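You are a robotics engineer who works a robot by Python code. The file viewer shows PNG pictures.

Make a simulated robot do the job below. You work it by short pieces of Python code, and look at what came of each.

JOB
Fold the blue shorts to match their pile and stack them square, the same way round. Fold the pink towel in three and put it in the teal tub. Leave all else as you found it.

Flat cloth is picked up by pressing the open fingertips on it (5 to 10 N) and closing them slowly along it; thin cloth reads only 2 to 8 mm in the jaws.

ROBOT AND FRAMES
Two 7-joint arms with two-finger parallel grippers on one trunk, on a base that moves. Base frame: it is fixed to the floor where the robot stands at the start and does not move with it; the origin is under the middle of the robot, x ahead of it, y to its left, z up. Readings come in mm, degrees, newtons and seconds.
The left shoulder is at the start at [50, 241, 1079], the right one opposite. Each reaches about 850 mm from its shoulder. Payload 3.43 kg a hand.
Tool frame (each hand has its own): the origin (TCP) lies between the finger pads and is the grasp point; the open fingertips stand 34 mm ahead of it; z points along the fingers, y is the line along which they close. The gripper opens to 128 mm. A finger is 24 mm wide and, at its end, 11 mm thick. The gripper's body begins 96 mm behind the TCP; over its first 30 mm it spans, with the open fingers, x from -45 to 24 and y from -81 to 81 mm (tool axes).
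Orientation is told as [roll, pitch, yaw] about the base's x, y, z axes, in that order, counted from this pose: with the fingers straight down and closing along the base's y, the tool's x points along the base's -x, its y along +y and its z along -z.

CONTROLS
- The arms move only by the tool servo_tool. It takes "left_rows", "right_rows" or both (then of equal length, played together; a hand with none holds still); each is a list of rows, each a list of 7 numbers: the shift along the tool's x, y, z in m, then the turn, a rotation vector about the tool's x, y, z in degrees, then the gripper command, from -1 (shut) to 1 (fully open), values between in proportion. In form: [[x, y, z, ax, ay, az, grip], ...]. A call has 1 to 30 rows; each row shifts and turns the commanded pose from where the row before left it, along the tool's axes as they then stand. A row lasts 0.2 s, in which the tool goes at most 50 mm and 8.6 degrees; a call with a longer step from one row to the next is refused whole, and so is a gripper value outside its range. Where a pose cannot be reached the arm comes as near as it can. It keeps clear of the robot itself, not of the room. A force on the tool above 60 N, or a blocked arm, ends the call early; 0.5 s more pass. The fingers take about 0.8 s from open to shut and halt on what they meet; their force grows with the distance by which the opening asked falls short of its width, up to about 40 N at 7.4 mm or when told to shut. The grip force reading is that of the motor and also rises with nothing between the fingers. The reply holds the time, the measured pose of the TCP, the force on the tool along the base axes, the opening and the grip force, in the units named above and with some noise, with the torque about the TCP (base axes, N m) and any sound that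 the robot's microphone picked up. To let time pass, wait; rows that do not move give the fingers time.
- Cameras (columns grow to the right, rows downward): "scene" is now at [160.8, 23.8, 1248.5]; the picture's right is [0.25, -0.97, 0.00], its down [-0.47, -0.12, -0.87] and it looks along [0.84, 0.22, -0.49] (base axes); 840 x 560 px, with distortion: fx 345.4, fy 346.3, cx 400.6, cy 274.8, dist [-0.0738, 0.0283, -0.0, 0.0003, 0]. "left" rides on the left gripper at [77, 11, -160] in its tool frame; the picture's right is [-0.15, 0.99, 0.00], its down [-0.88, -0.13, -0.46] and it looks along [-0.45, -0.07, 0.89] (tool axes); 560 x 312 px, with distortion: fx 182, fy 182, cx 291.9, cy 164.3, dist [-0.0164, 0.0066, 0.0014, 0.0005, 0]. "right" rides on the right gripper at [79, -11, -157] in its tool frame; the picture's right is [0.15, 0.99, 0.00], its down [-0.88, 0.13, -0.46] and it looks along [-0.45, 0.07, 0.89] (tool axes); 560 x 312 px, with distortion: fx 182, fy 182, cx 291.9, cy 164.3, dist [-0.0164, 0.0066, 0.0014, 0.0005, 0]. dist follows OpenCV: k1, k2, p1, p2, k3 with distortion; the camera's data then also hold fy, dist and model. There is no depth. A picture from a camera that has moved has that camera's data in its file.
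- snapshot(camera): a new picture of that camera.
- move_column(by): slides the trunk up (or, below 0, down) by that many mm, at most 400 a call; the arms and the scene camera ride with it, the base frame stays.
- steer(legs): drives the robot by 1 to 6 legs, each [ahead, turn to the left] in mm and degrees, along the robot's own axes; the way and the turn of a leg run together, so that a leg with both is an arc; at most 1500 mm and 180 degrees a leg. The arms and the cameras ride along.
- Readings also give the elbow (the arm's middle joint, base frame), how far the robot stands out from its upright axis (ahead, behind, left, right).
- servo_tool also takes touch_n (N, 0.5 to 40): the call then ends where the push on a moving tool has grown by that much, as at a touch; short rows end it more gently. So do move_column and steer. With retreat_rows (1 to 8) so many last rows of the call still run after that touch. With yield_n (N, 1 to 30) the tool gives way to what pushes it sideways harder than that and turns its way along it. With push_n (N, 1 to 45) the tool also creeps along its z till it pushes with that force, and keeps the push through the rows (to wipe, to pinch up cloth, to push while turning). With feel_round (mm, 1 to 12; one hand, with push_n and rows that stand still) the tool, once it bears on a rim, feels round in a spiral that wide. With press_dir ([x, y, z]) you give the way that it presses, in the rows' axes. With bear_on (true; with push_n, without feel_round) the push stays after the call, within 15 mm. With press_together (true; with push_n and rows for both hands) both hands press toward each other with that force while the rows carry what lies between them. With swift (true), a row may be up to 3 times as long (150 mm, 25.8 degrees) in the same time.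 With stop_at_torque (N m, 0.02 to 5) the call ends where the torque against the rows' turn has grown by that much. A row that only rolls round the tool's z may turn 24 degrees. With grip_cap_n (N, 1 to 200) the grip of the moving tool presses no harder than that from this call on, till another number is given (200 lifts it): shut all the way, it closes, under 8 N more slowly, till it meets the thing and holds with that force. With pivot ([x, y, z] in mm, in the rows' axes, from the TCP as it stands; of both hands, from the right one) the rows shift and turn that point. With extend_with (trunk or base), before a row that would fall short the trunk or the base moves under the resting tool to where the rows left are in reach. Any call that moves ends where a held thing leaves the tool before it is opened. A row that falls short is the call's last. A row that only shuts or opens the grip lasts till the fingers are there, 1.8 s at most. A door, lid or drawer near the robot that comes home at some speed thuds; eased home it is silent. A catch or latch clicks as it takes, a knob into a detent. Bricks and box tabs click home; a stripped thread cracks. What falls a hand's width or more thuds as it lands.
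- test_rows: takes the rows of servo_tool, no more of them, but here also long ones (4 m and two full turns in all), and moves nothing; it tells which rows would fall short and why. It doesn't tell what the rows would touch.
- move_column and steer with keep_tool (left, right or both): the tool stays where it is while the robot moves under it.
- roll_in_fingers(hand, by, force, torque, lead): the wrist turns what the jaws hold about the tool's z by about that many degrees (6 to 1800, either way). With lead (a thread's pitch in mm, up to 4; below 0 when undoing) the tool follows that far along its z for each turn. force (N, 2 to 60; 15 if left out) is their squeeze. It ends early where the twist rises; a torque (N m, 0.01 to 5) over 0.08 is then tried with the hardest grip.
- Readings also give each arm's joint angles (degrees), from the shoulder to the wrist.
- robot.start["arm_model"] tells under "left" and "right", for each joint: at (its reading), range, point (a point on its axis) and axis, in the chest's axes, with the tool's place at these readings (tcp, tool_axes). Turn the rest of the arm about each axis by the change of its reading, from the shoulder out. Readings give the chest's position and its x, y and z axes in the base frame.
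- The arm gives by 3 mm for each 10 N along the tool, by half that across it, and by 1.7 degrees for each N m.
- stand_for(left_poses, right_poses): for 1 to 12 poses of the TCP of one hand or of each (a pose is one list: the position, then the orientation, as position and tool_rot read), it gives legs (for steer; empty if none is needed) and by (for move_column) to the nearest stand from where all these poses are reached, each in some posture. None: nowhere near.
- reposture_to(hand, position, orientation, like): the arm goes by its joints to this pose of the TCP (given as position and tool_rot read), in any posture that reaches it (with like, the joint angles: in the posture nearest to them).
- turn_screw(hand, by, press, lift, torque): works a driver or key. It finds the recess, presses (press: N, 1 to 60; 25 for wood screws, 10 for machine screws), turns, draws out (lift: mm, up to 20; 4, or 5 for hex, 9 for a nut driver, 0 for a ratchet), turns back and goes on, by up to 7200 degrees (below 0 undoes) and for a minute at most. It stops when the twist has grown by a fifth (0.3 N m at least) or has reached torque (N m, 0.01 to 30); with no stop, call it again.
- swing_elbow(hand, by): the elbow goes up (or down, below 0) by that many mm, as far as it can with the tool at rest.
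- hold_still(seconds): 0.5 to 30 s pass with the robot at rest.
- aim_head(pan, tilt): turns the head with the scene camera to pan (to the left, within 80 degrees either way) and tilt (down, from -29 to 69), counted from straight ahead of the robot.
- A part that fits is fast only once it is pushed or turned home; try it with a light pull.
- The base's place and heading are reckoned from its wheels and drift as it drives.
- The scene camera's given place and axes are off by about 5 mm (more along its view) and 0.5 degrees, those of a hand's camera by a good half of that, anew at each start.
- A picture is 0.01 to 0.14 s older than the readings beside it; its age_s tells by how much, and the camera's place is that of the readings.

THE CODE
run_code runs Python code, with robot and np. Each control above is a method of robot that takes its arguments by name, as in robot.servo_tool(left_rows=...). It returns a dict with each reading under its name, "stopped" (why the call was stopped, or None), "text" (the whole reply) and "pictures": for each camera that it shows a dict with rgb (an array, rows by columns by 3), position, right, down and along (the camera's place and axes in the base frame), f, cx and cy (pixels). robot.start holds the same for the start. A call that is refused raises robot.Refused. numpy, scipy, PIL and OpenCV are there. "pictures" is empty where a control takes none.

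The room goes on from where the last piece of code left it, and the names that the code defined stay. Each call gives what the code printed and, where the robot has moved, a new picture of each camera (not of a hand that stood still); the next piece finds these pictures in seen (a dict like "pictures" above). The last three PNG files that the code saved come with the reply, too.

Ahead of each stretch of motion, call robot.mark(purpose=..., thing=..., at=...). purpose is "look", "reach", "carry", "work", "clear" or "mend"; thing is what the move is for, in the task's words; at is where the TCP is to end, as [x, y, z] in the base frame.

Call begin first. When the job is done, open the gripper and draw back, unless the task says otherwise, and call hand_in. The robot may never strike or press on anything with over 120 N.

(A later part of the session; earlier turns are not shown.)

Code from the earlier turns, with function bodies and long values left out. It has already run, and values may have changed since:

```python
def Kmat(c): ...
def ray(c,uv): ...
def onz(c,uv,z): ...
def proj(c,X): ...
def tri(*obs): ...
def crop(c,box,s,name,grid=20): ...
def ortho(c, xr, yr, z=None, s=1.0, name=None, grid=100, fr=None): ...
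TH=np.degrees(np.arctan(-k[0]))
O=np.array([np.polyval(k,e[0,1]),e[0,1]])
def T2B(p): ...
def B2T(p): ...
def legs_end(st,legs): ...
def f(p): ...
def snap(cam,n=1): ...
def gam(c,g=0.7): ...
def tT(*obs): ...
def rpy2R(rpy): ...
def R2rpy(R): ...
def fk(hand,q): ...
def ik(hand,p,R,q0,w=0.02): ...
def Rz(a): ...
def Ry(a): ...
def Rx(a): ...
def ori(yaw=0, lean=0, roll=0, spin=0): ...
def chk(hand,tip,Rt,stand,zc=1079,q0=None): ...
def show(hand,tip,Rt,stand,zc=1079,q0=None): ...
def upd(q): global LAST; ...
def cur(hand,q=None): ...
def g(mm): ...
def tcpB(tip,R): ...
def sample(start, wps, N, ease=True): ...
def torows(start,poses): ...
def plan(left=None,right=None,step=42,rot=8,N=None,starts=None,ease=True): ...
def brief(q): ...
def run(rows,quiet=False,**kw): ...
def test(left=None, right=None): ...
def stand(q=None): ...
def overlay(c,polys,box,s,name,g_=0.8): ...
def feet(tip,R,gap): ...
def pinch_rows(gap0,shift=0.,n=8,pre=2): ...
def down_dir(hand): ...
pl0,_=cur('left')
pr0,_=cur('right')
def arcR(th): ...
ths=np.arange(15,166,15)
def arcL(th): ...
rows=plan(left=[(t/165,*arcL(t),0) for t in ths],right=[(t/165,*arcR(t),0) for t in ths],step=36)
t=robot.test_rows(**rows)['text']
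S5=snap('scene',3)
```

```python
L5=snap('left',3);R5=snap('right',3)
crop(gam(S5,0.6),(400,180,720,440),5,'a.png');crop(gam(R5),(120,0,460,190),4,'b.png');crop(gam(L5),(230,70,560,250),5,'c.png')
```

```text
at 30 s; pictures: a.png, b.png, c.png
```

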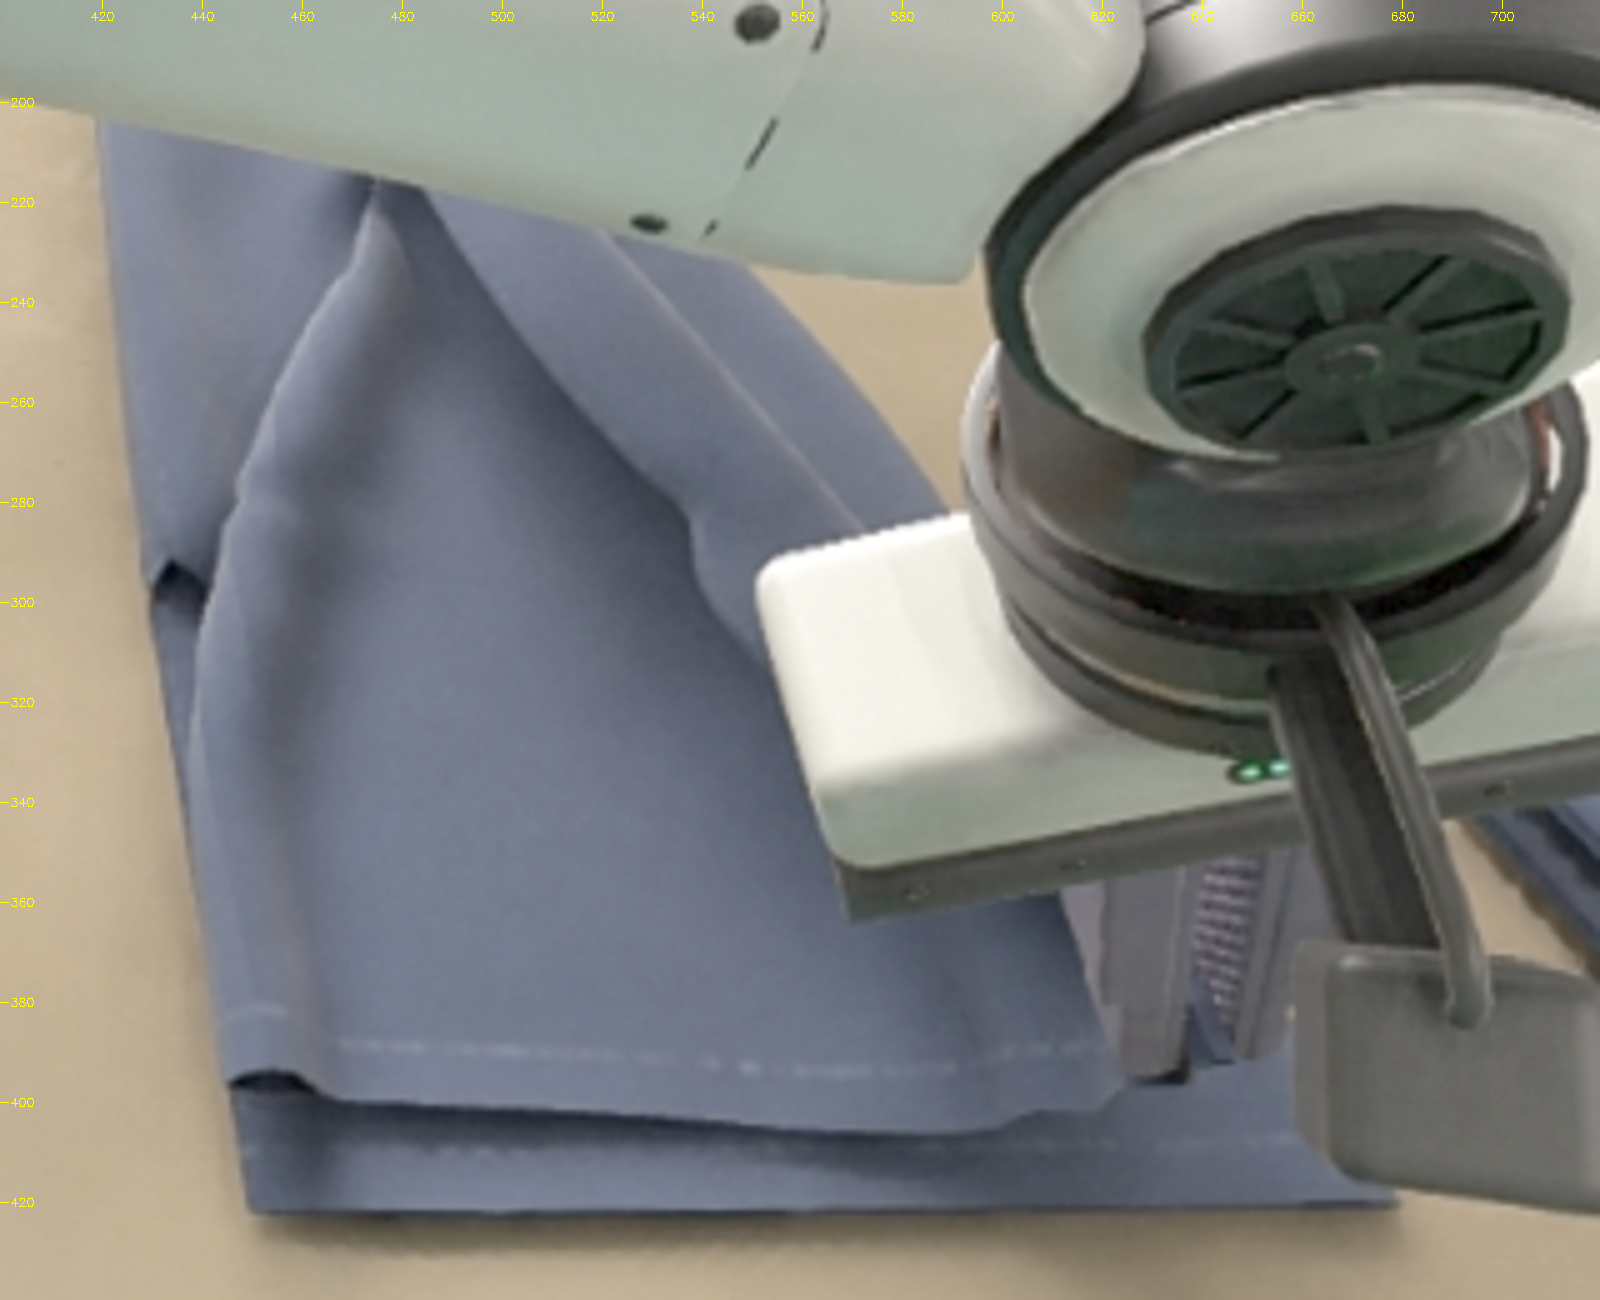

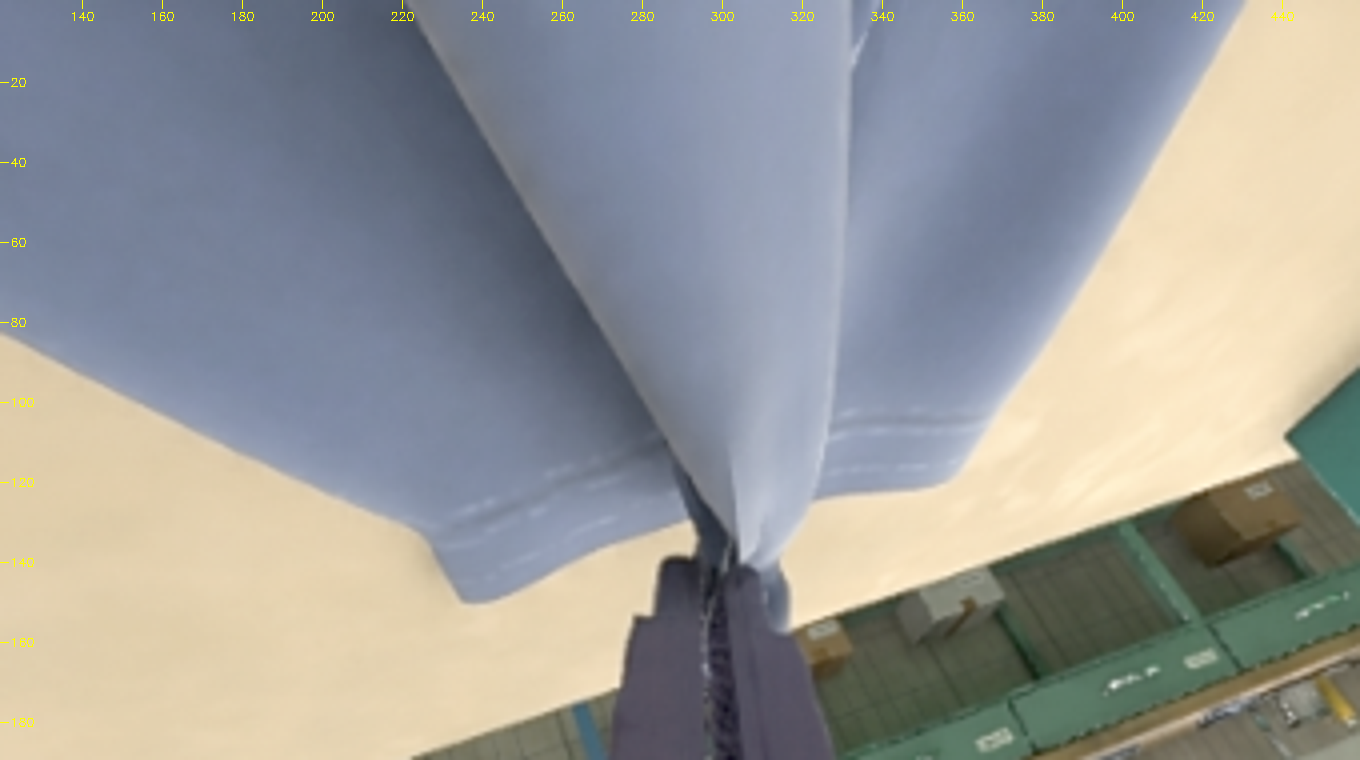

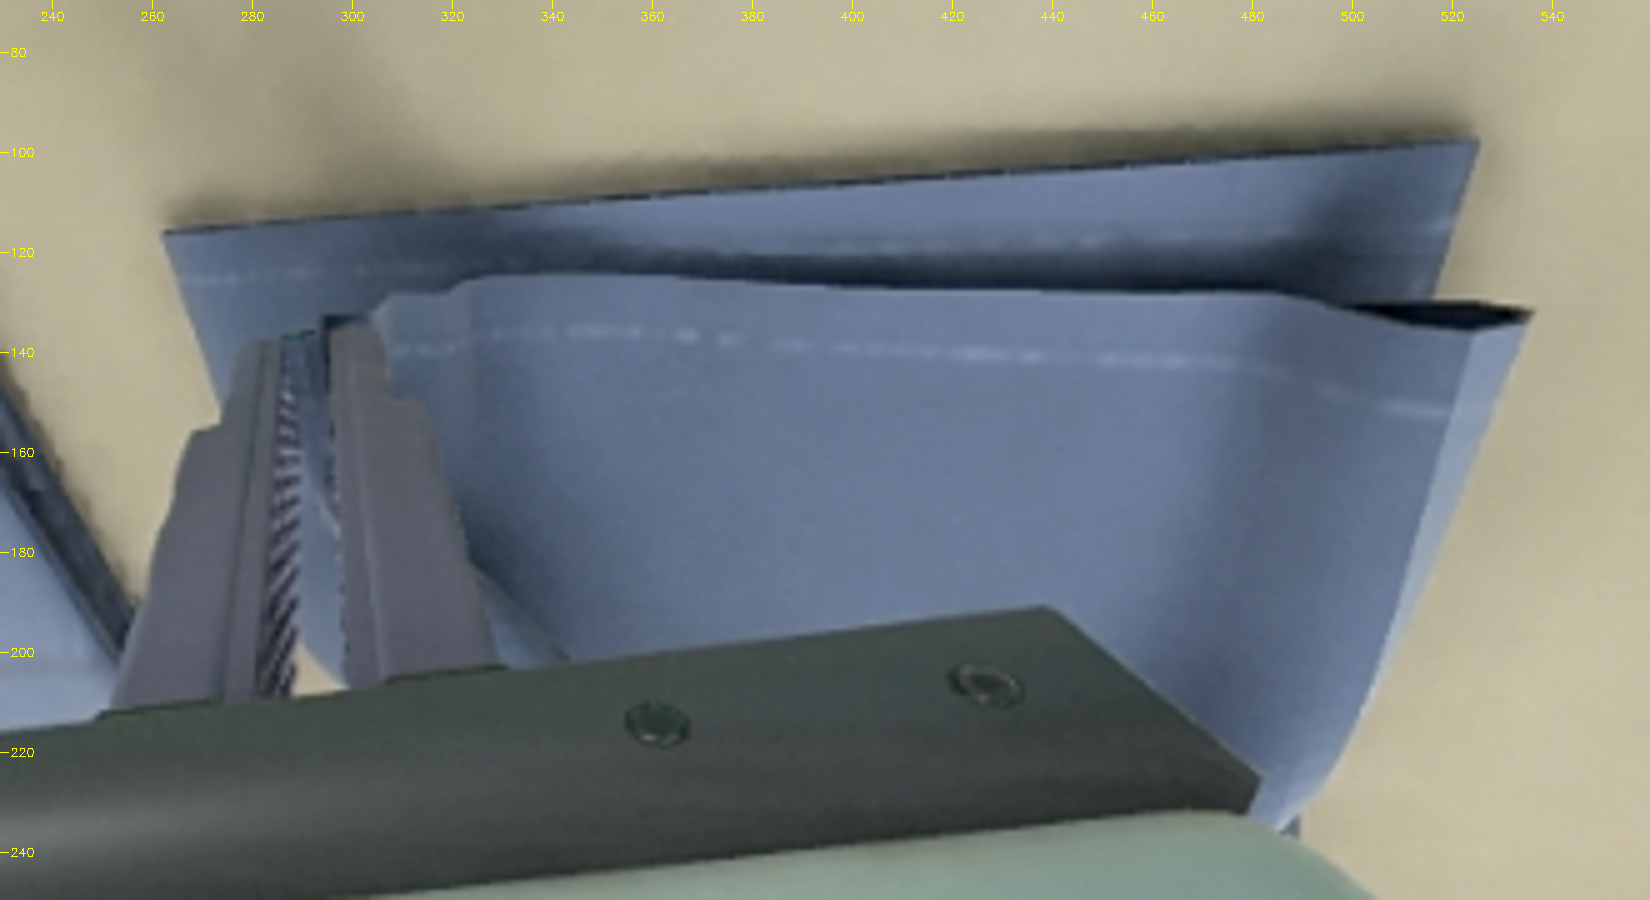

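```python
pR,RR_=arcR(180);pR=np.array([558,-896,826.])
y=RR_[:,1]
robot.mark(purpose="work",thing="blue shorts",at=tcpB(pR,RR_))
q=run(plan(right=[(1,pR,RR_,0)],N=4),quiet=True)
robot.mark(purpose="clear",thing="blue shorts",at=tcpB([520,-1030,930],ori(0,30,10)))
rows=plan(right=[(1,pR+np.array([0,-4,9]),RR_,40)],N=3,ease=False)
rows['right_rows']+=[[0,0,0,0,0,0,g(40)]]*2
q=run(rows,quiet=True)
q=run(plan(right=[(0.4,[556,-945,865],ori(-5,35,24),44),(1,[500,-1040,945],ori(0,28,10),60)],step=36))
S6=snap('scene',3);R6=snap('right',3);L6=snap('left',3)
crop(gam(S6,0.6),(400,160,720,440),4,'a.png');crop(gam(R6),(120,0,560,220),3,'b.png');crop(gam(L6),(230,70,560,250),4,'c.png')
```

```text
t 34.0 stopped None stand (-170.5, -768.3, 3.3) zc 1078
 left tip [  141.  -1010.4   872.1] z-axis [ 0.04 -0.43 -0.9 ] y-axis [ 0.    0.9  -0.43] F [-0.4, 0.6, -3.0] gap 8.5 gF 34.6 q [102, -12, -92, 92, 94, -60, 103]
 right tip [  500.4 -1040.2   945.2] z-axis [ 0.47  0.15 -0.87] y-axis [-0.    0.99  0.17] F [-2.1, -0.2, -0.5] gap 60.1 gF 0.1 q [100, 50, -87, 79, -93, 73, -145]
 * right joints allow a turn about the tool's z of: [310.0, -20.0]
at 34 s; pictures: scene, right, a.png, b.png, c.png
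```

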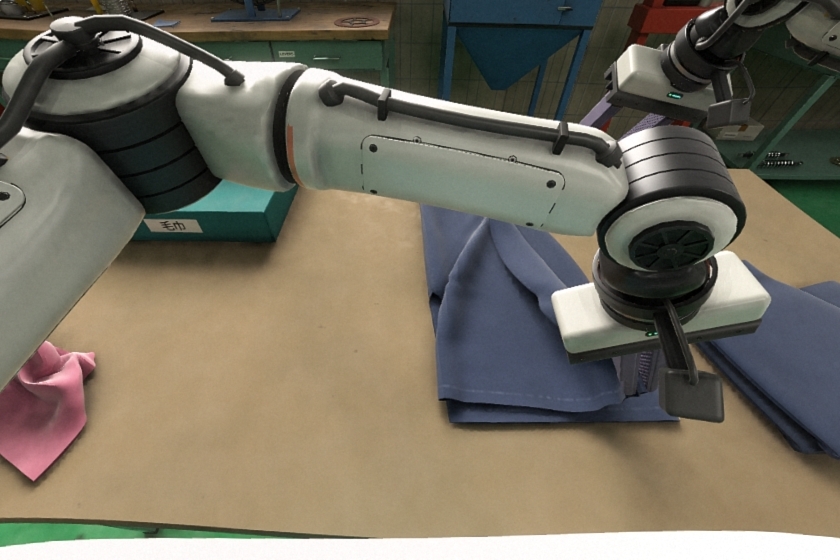

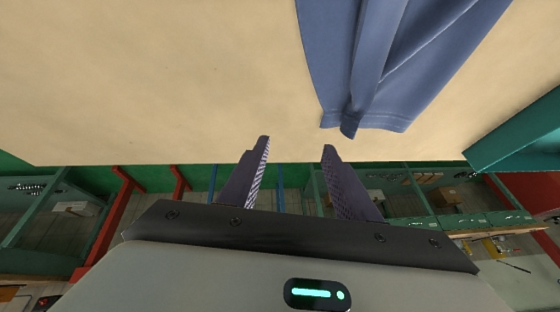

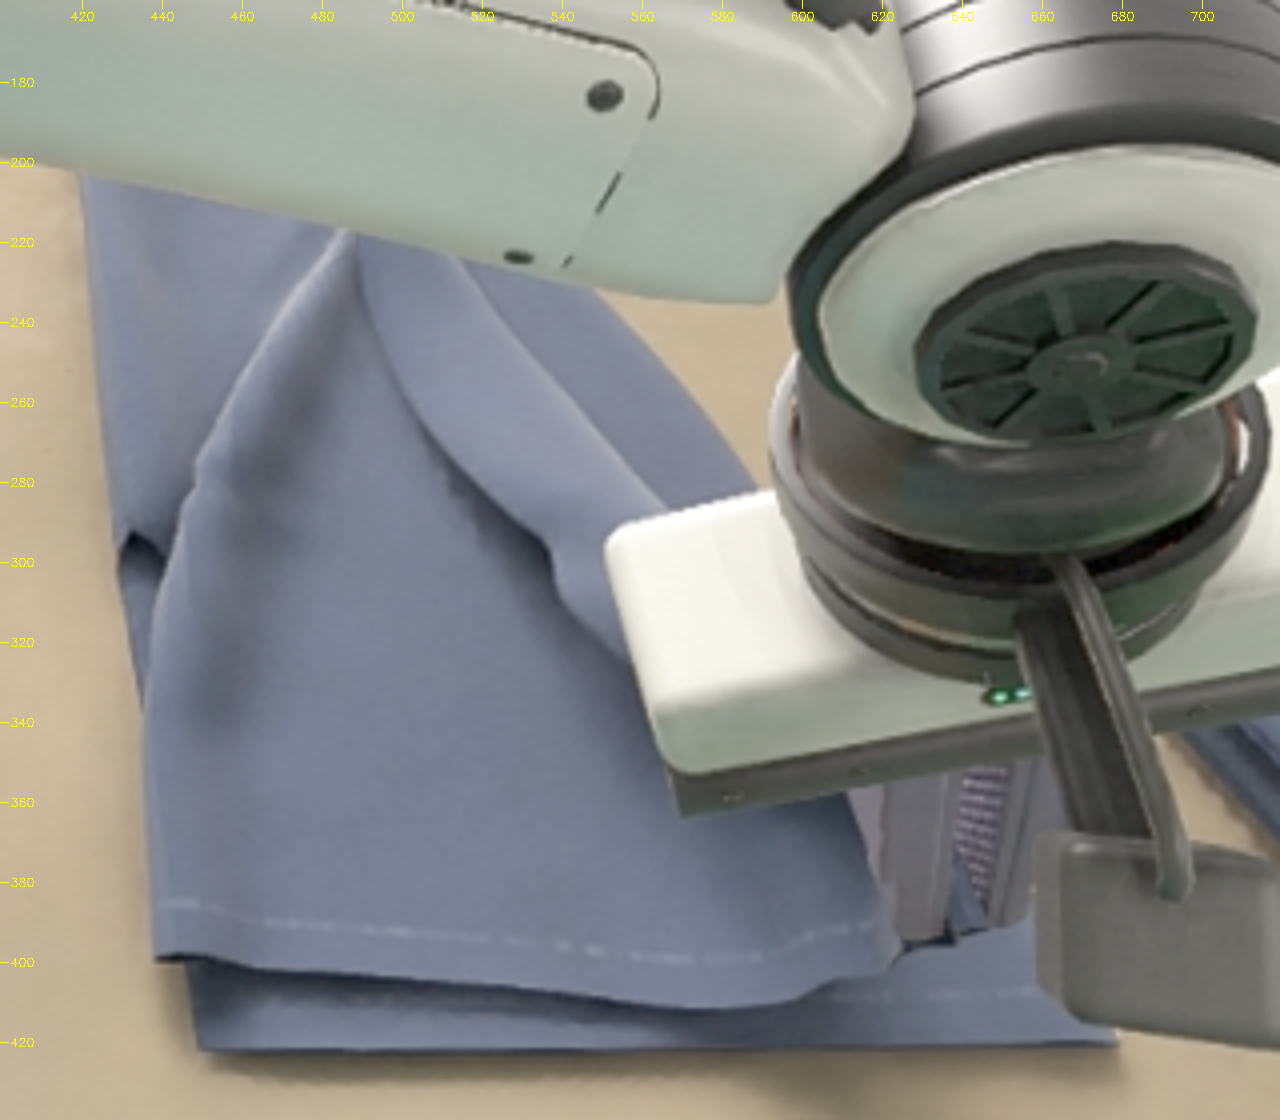

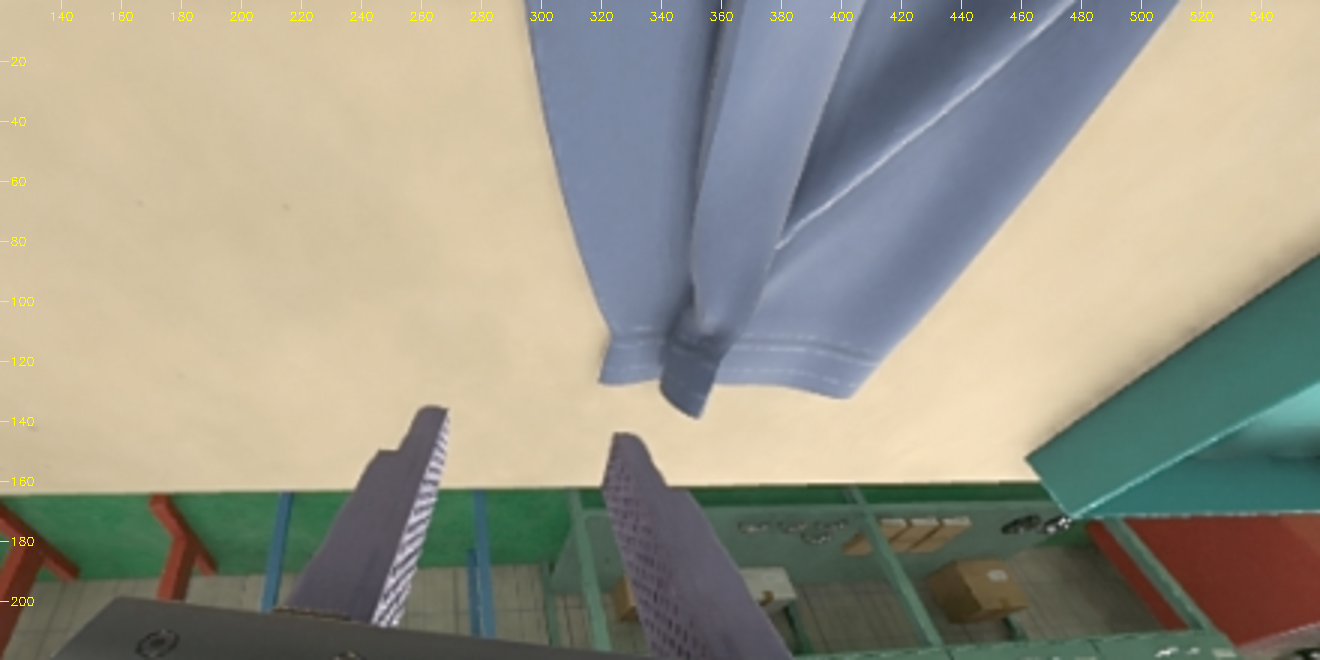

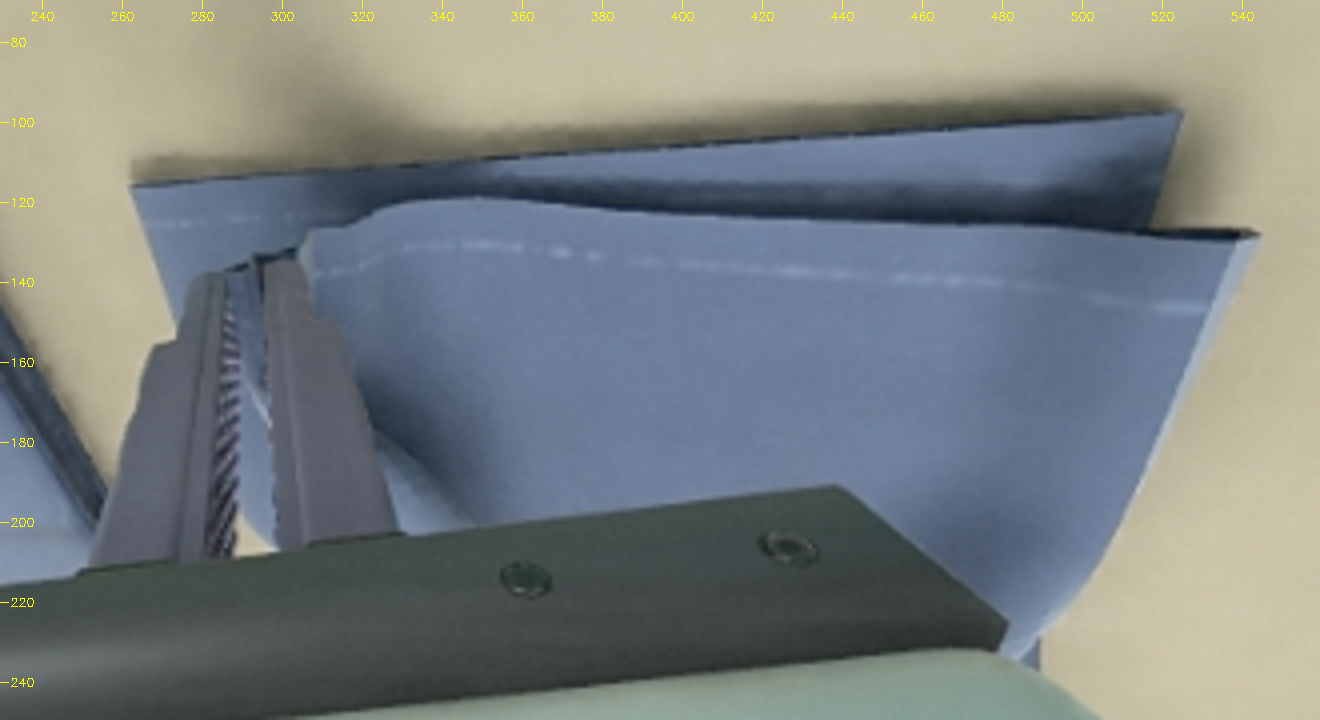

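```python
RLe=ori(0,0,-29);pL=np.array([133,-1030,819.]);yl=RLe[:,1]
p2=pL-yl*15+np.array([0,-2,1])
test([(pL,RLe),(p2,RLe),(p2+np.array([0,-22,22]),ori(0,0,-38)),([170,-980,930],ori(-10,0,-28)),([260,-720,970],ori(-55,0,0))],None)
```

```text
every row is in reach
at 34 s; pictures: scene
```

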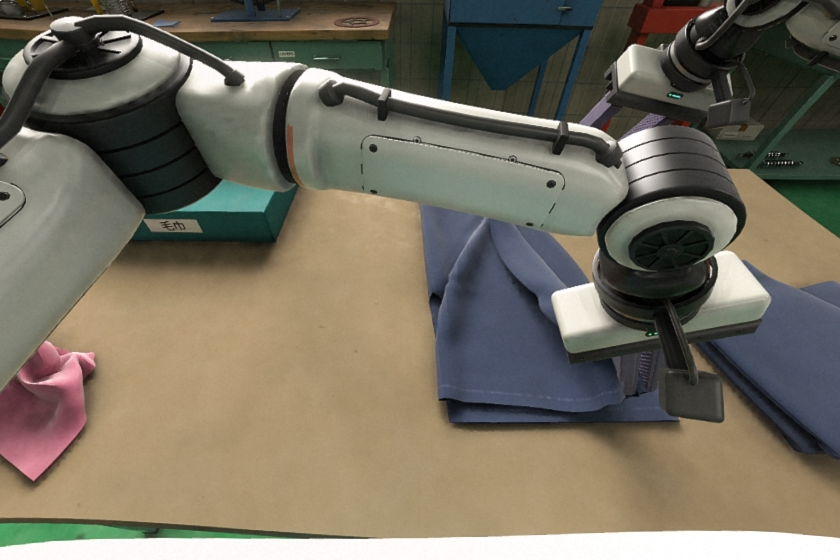

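```python
robot.mark(purpose="work",thing="blue shorts",at=tcpB(pL,RLe))
q=run(plan(left=[(0.5,[134,-1026,850],ori(0,1,-28),0),(1,pL,RLe,0)],N=6))
S7=snap('scene',2);L7=snap('left',2)
crop(gam(S7,0.6),(400,160,720,440),4,'a.png');crop(gam(L7),(230,70,560,250),4,'c.png')
```

```text
t 35.9 stopped None stand (-170.5, -768.3, 3.3) zc 1079
 left tip [  132.6 -1029.8   818. ] z-axis [ 0.   -0.48 -0.88] y-axis [-0.    0.88 -0.48] F [-0.6, 0.7, -2.1] gap 8.5 gF 34.7 q [95, -14, -98, 90, 88, -52, 103]
 right tip [  500.5 -1040.1   945.2] z-axis [ 0.47  0.15 -0.87] y-axis [0.   0.99 0.17] F [-1.5, -1.5, -0.8] gap 60.1 gF 0.2 q [100, 50, -87, 79, -93, 73, -145]
 * left joints allow a turn about the tool's z of: [270.0, -70.0]
at 36 s; pictures: scene, left, a.png, c.png
```

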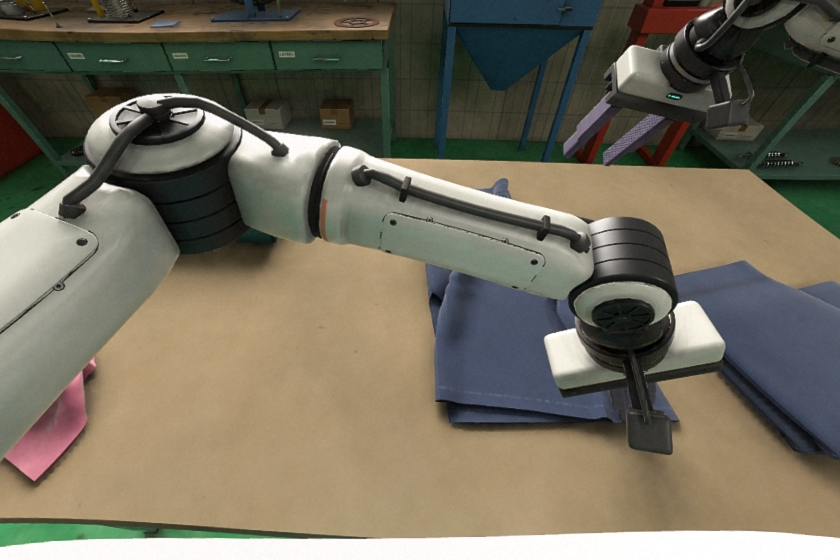

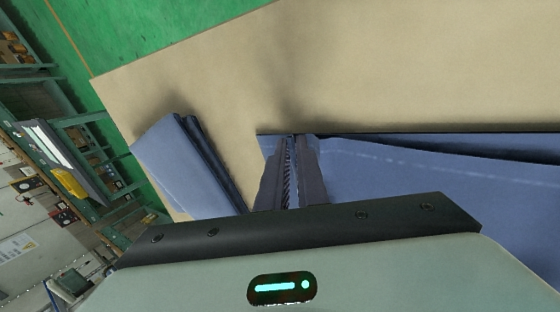

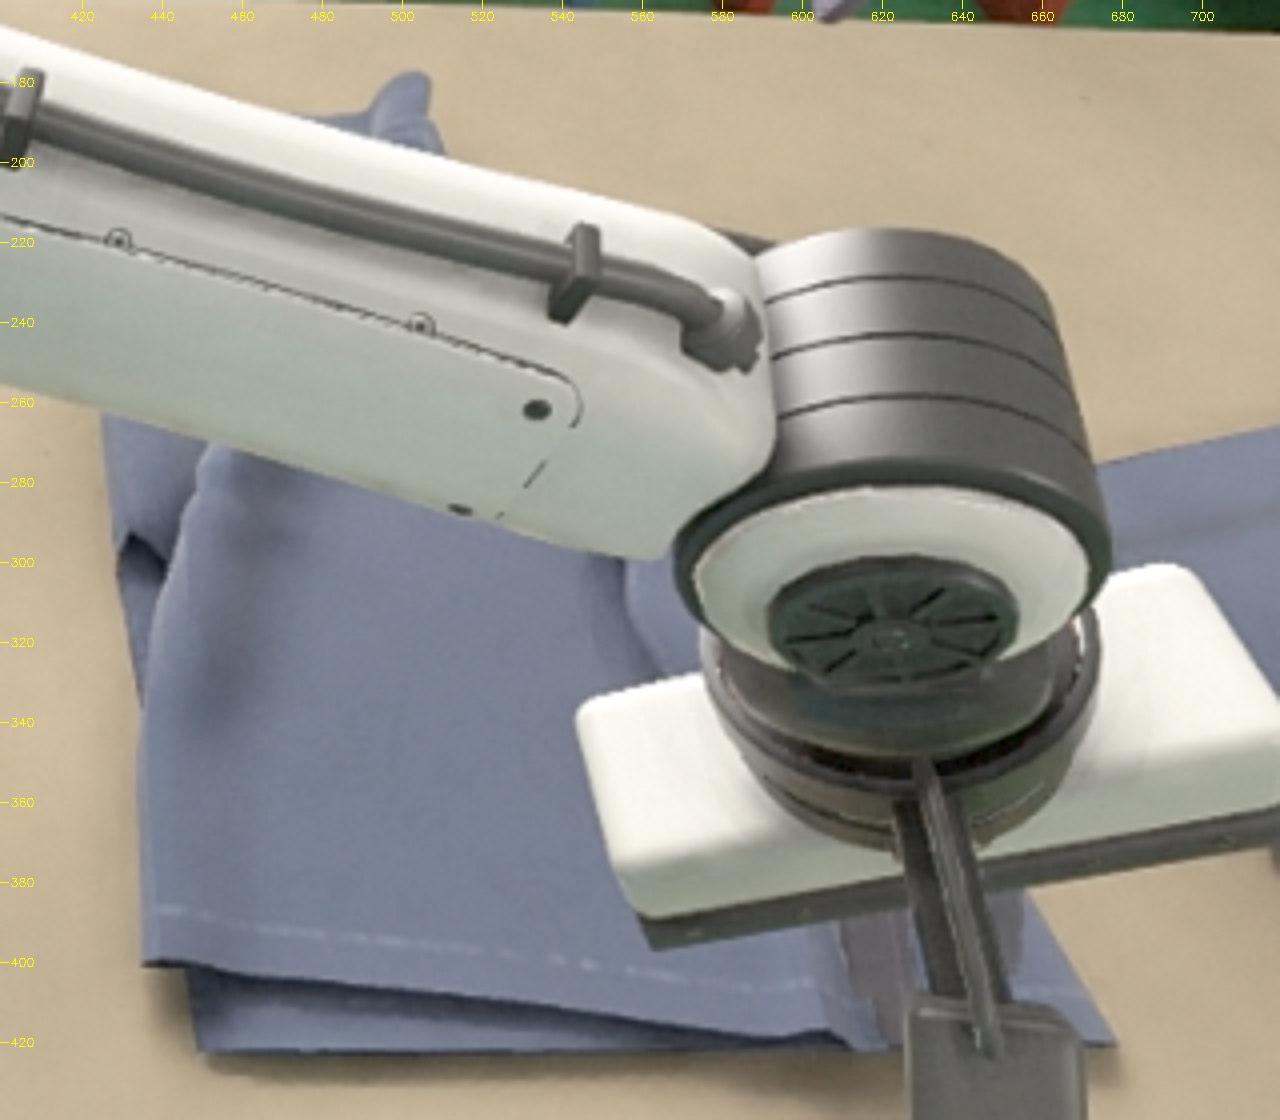

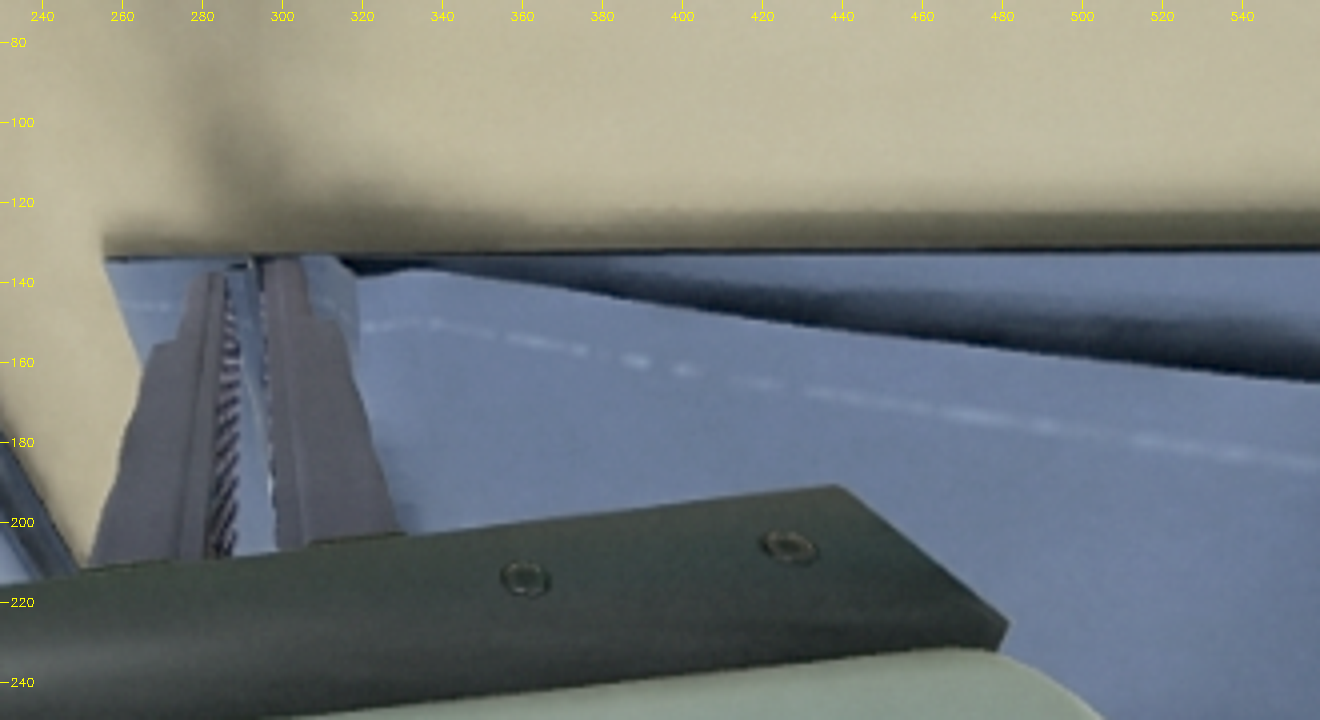

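```python
RLe=ori(0,0,-34);pL=np.array([132,-1052,821.]);yl=RLe[:,1]
p2=pL-yl*13+np.array([0,-2,1])
RLn=ori(-60,0,0)
t=test([(pL,RLe),(p2,RLe),(p2+np.array([0,-14,22]),ori(0,0,-40)),([170,-1000,930],ori(-10,0,-30)),([270,-690,960],RLn)],None)
if 'every row' in t['text']:
    robot.mark(purpose="work",thing="blue shorts",at=tcpB(pL,RLe))
    q=run(plan(left=[(1,pL,RLe,0)],N=4))
    S7=snap('scene',2);L7=snap('left',2)
    crop(gam(S7,0.6),(400,160,720,440),4,'a.png');crop(gam(L7),(230,70,560,250),4,'c.png')
```

```text
every row is in reach
t 37.5 stopped None stand (-170.5, -768.3, 3.3) zc 1079
 left tip [  131.7 -1051.6   821.5] z-axis [ 0.   -0.56 -0.83] y-axis [ 0.    0.83 -0.56] F [-0.5, 1.2, -2.5] gap 8.5 gF 34.2 q [93, -14, -98, 90, 85, -48, 104]
 right tip [  500.5 -1039.8   945.3] z-axis [ 0.47  0.15 -0.87] y-axis [0.   0.99 0.17] F [-1.9, -1.5, -1.6] gap 60.1 gF 0.1 q [100, 50, -87, 79, -93, 73, -145]
 * left joints allow a turn about the tool's z of: [270.0, -70.0]
at 38 s; pictures: scene, left, a.png, c.png
```

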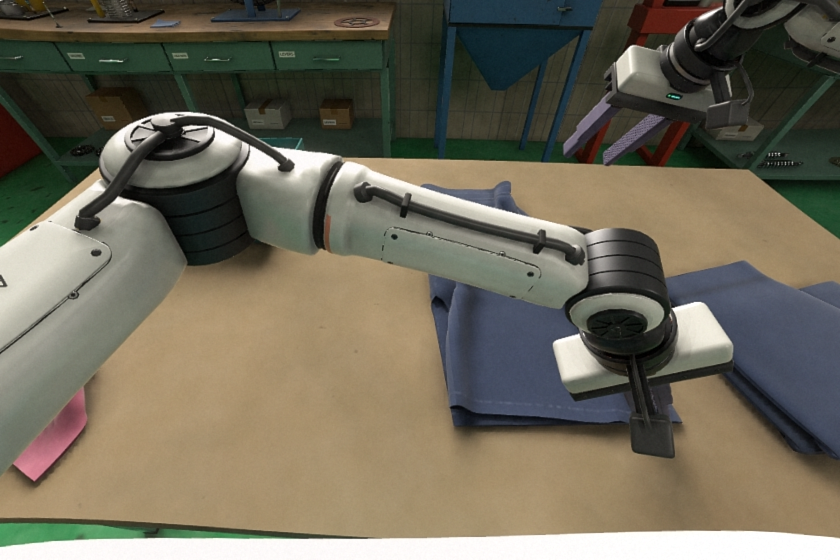

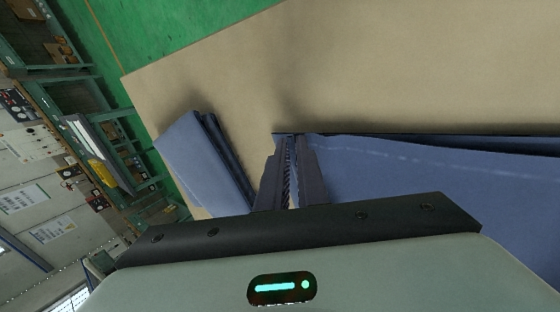

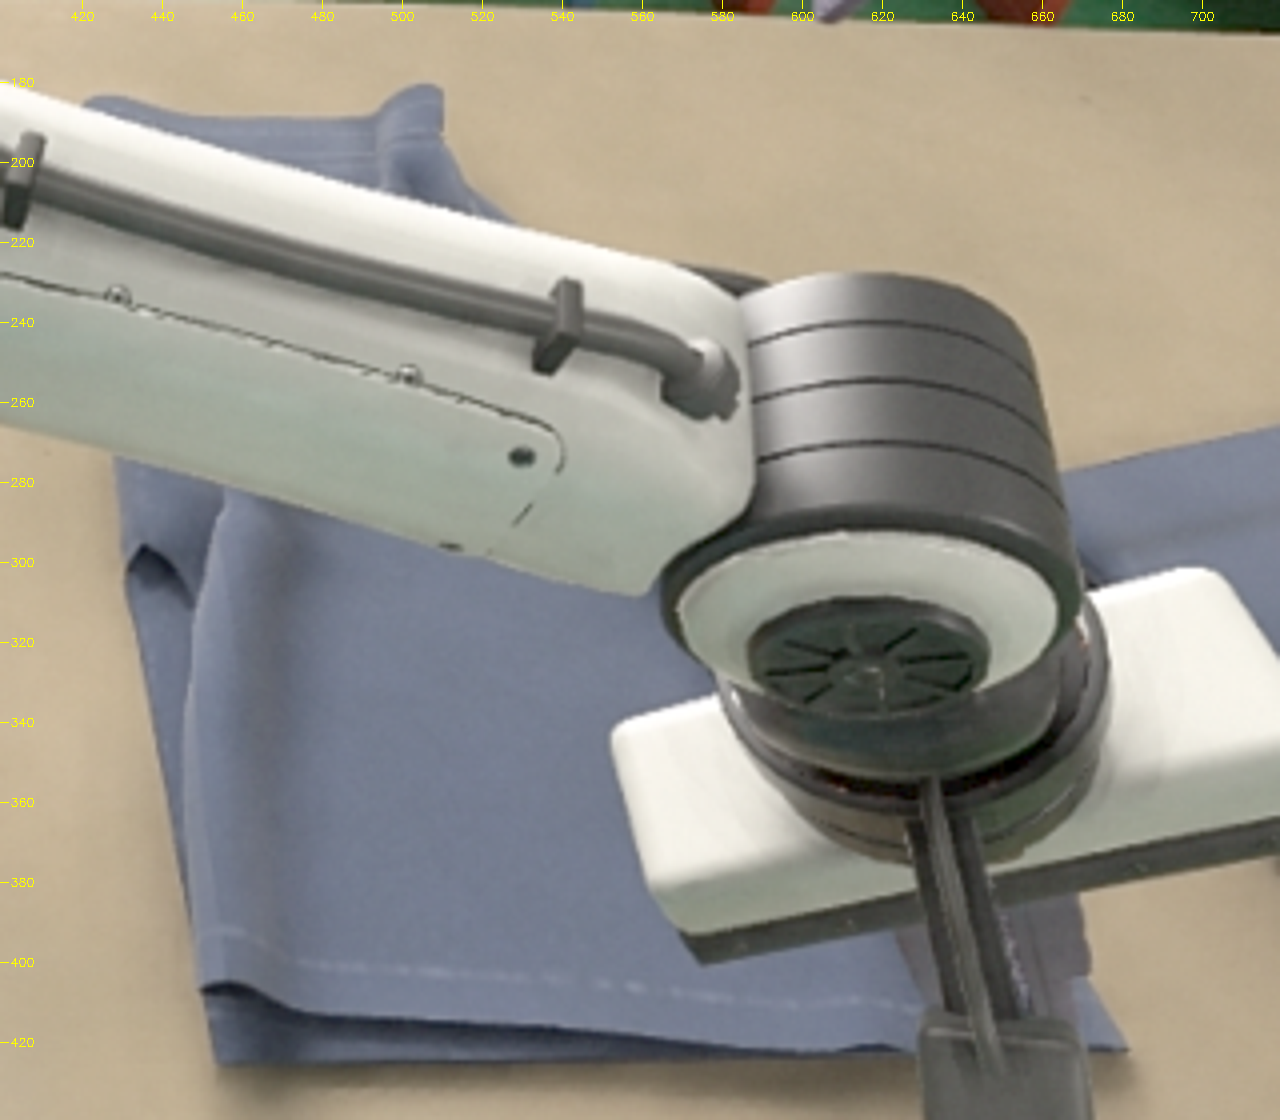

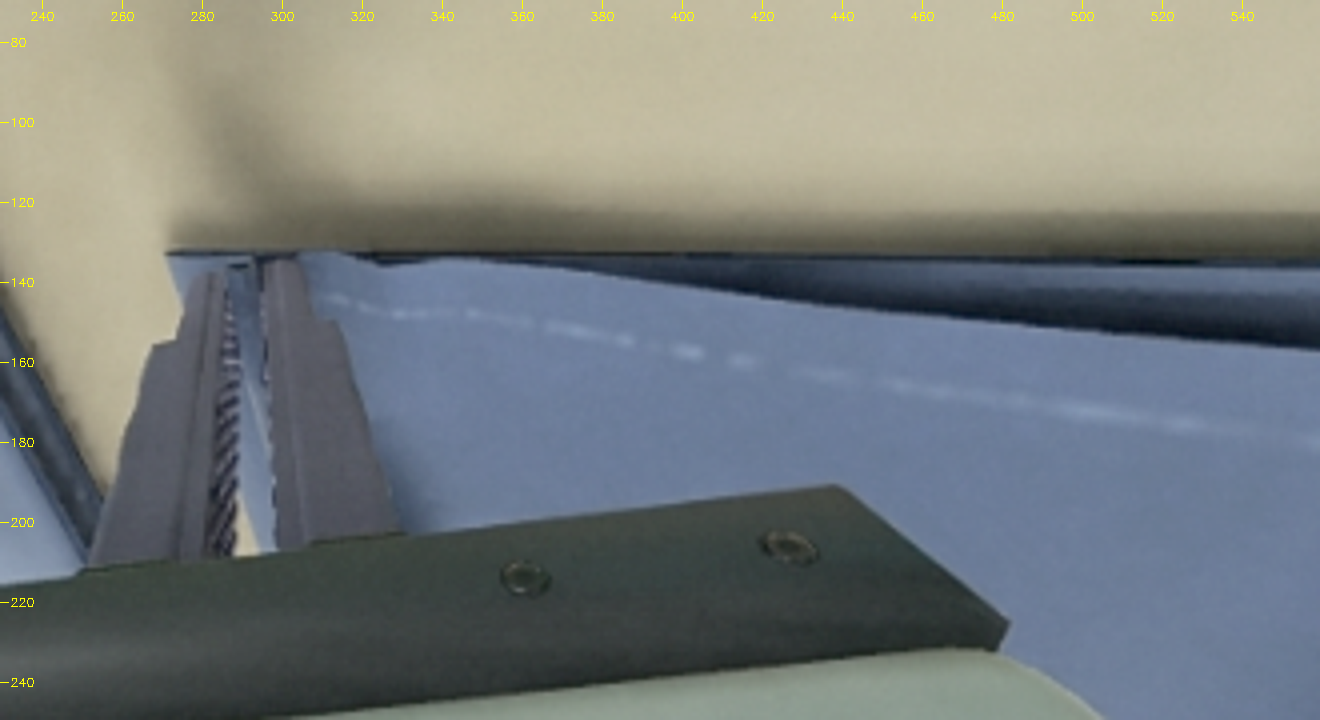

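```python
robot.mark(purpose="clear",thing="blue shorts",at=tcpB([270,-640,960],RLn))
rows=plan(left=[(1,p2,RLe,34)],N=3,ease=False);rows['left_rows']+=[[0,0,0,0,0,0,g(34)]]
q=run(rows,quiet=True)
q=run(plan(left=[(0.15,p2+np.array([0,-14,22]),ori(0,0,-40),36),(0.42,[160,-1020,925],ori(-8,0,-32),50),(1,[270,-640,960],RLn,90)],step=45))
S8=snap('scene',4);R8=snap('right',3);L8=snap('left',3)
crop(gam(S8,0.6),(400,160,720,440),4,'a.png');crop(gam(R8),(220,0,560,170),4,'b.png');ortho(S8,(50,650),(-1300,-650),z=810,fr=(O,TH),name='c.png',s=2,grid=50)
```

```text
t 42.7 stopped None stand (-170.5, -768.3, 3.3) zc 1078
 left tip [ 269.1 -640.8  961.1] z-axis [-0.01 -0.   -1.  ] y-axis [ 0.87  0.5  -0.01] F [1.3, 0.4, 2.6] gap 90.1 gF 0.2 q [106, 28, -83, 93, 105, -104, 5]
 right tip [  500.5 -1040.2   945.1] z-axis [ 0.47  0.15 -0.87] y-axis [0.   0.99 0.17] F [-0.6, -0.2, -0.4] gap 60.1 gF 0.1 q [101, 50, -88, 79, -93, 73, -145]
 * left joints allow a turn about the tool's z of: [180.0, -170.0]
at 43 s; pictures: scene, left, a.png, b.png, c.png
```

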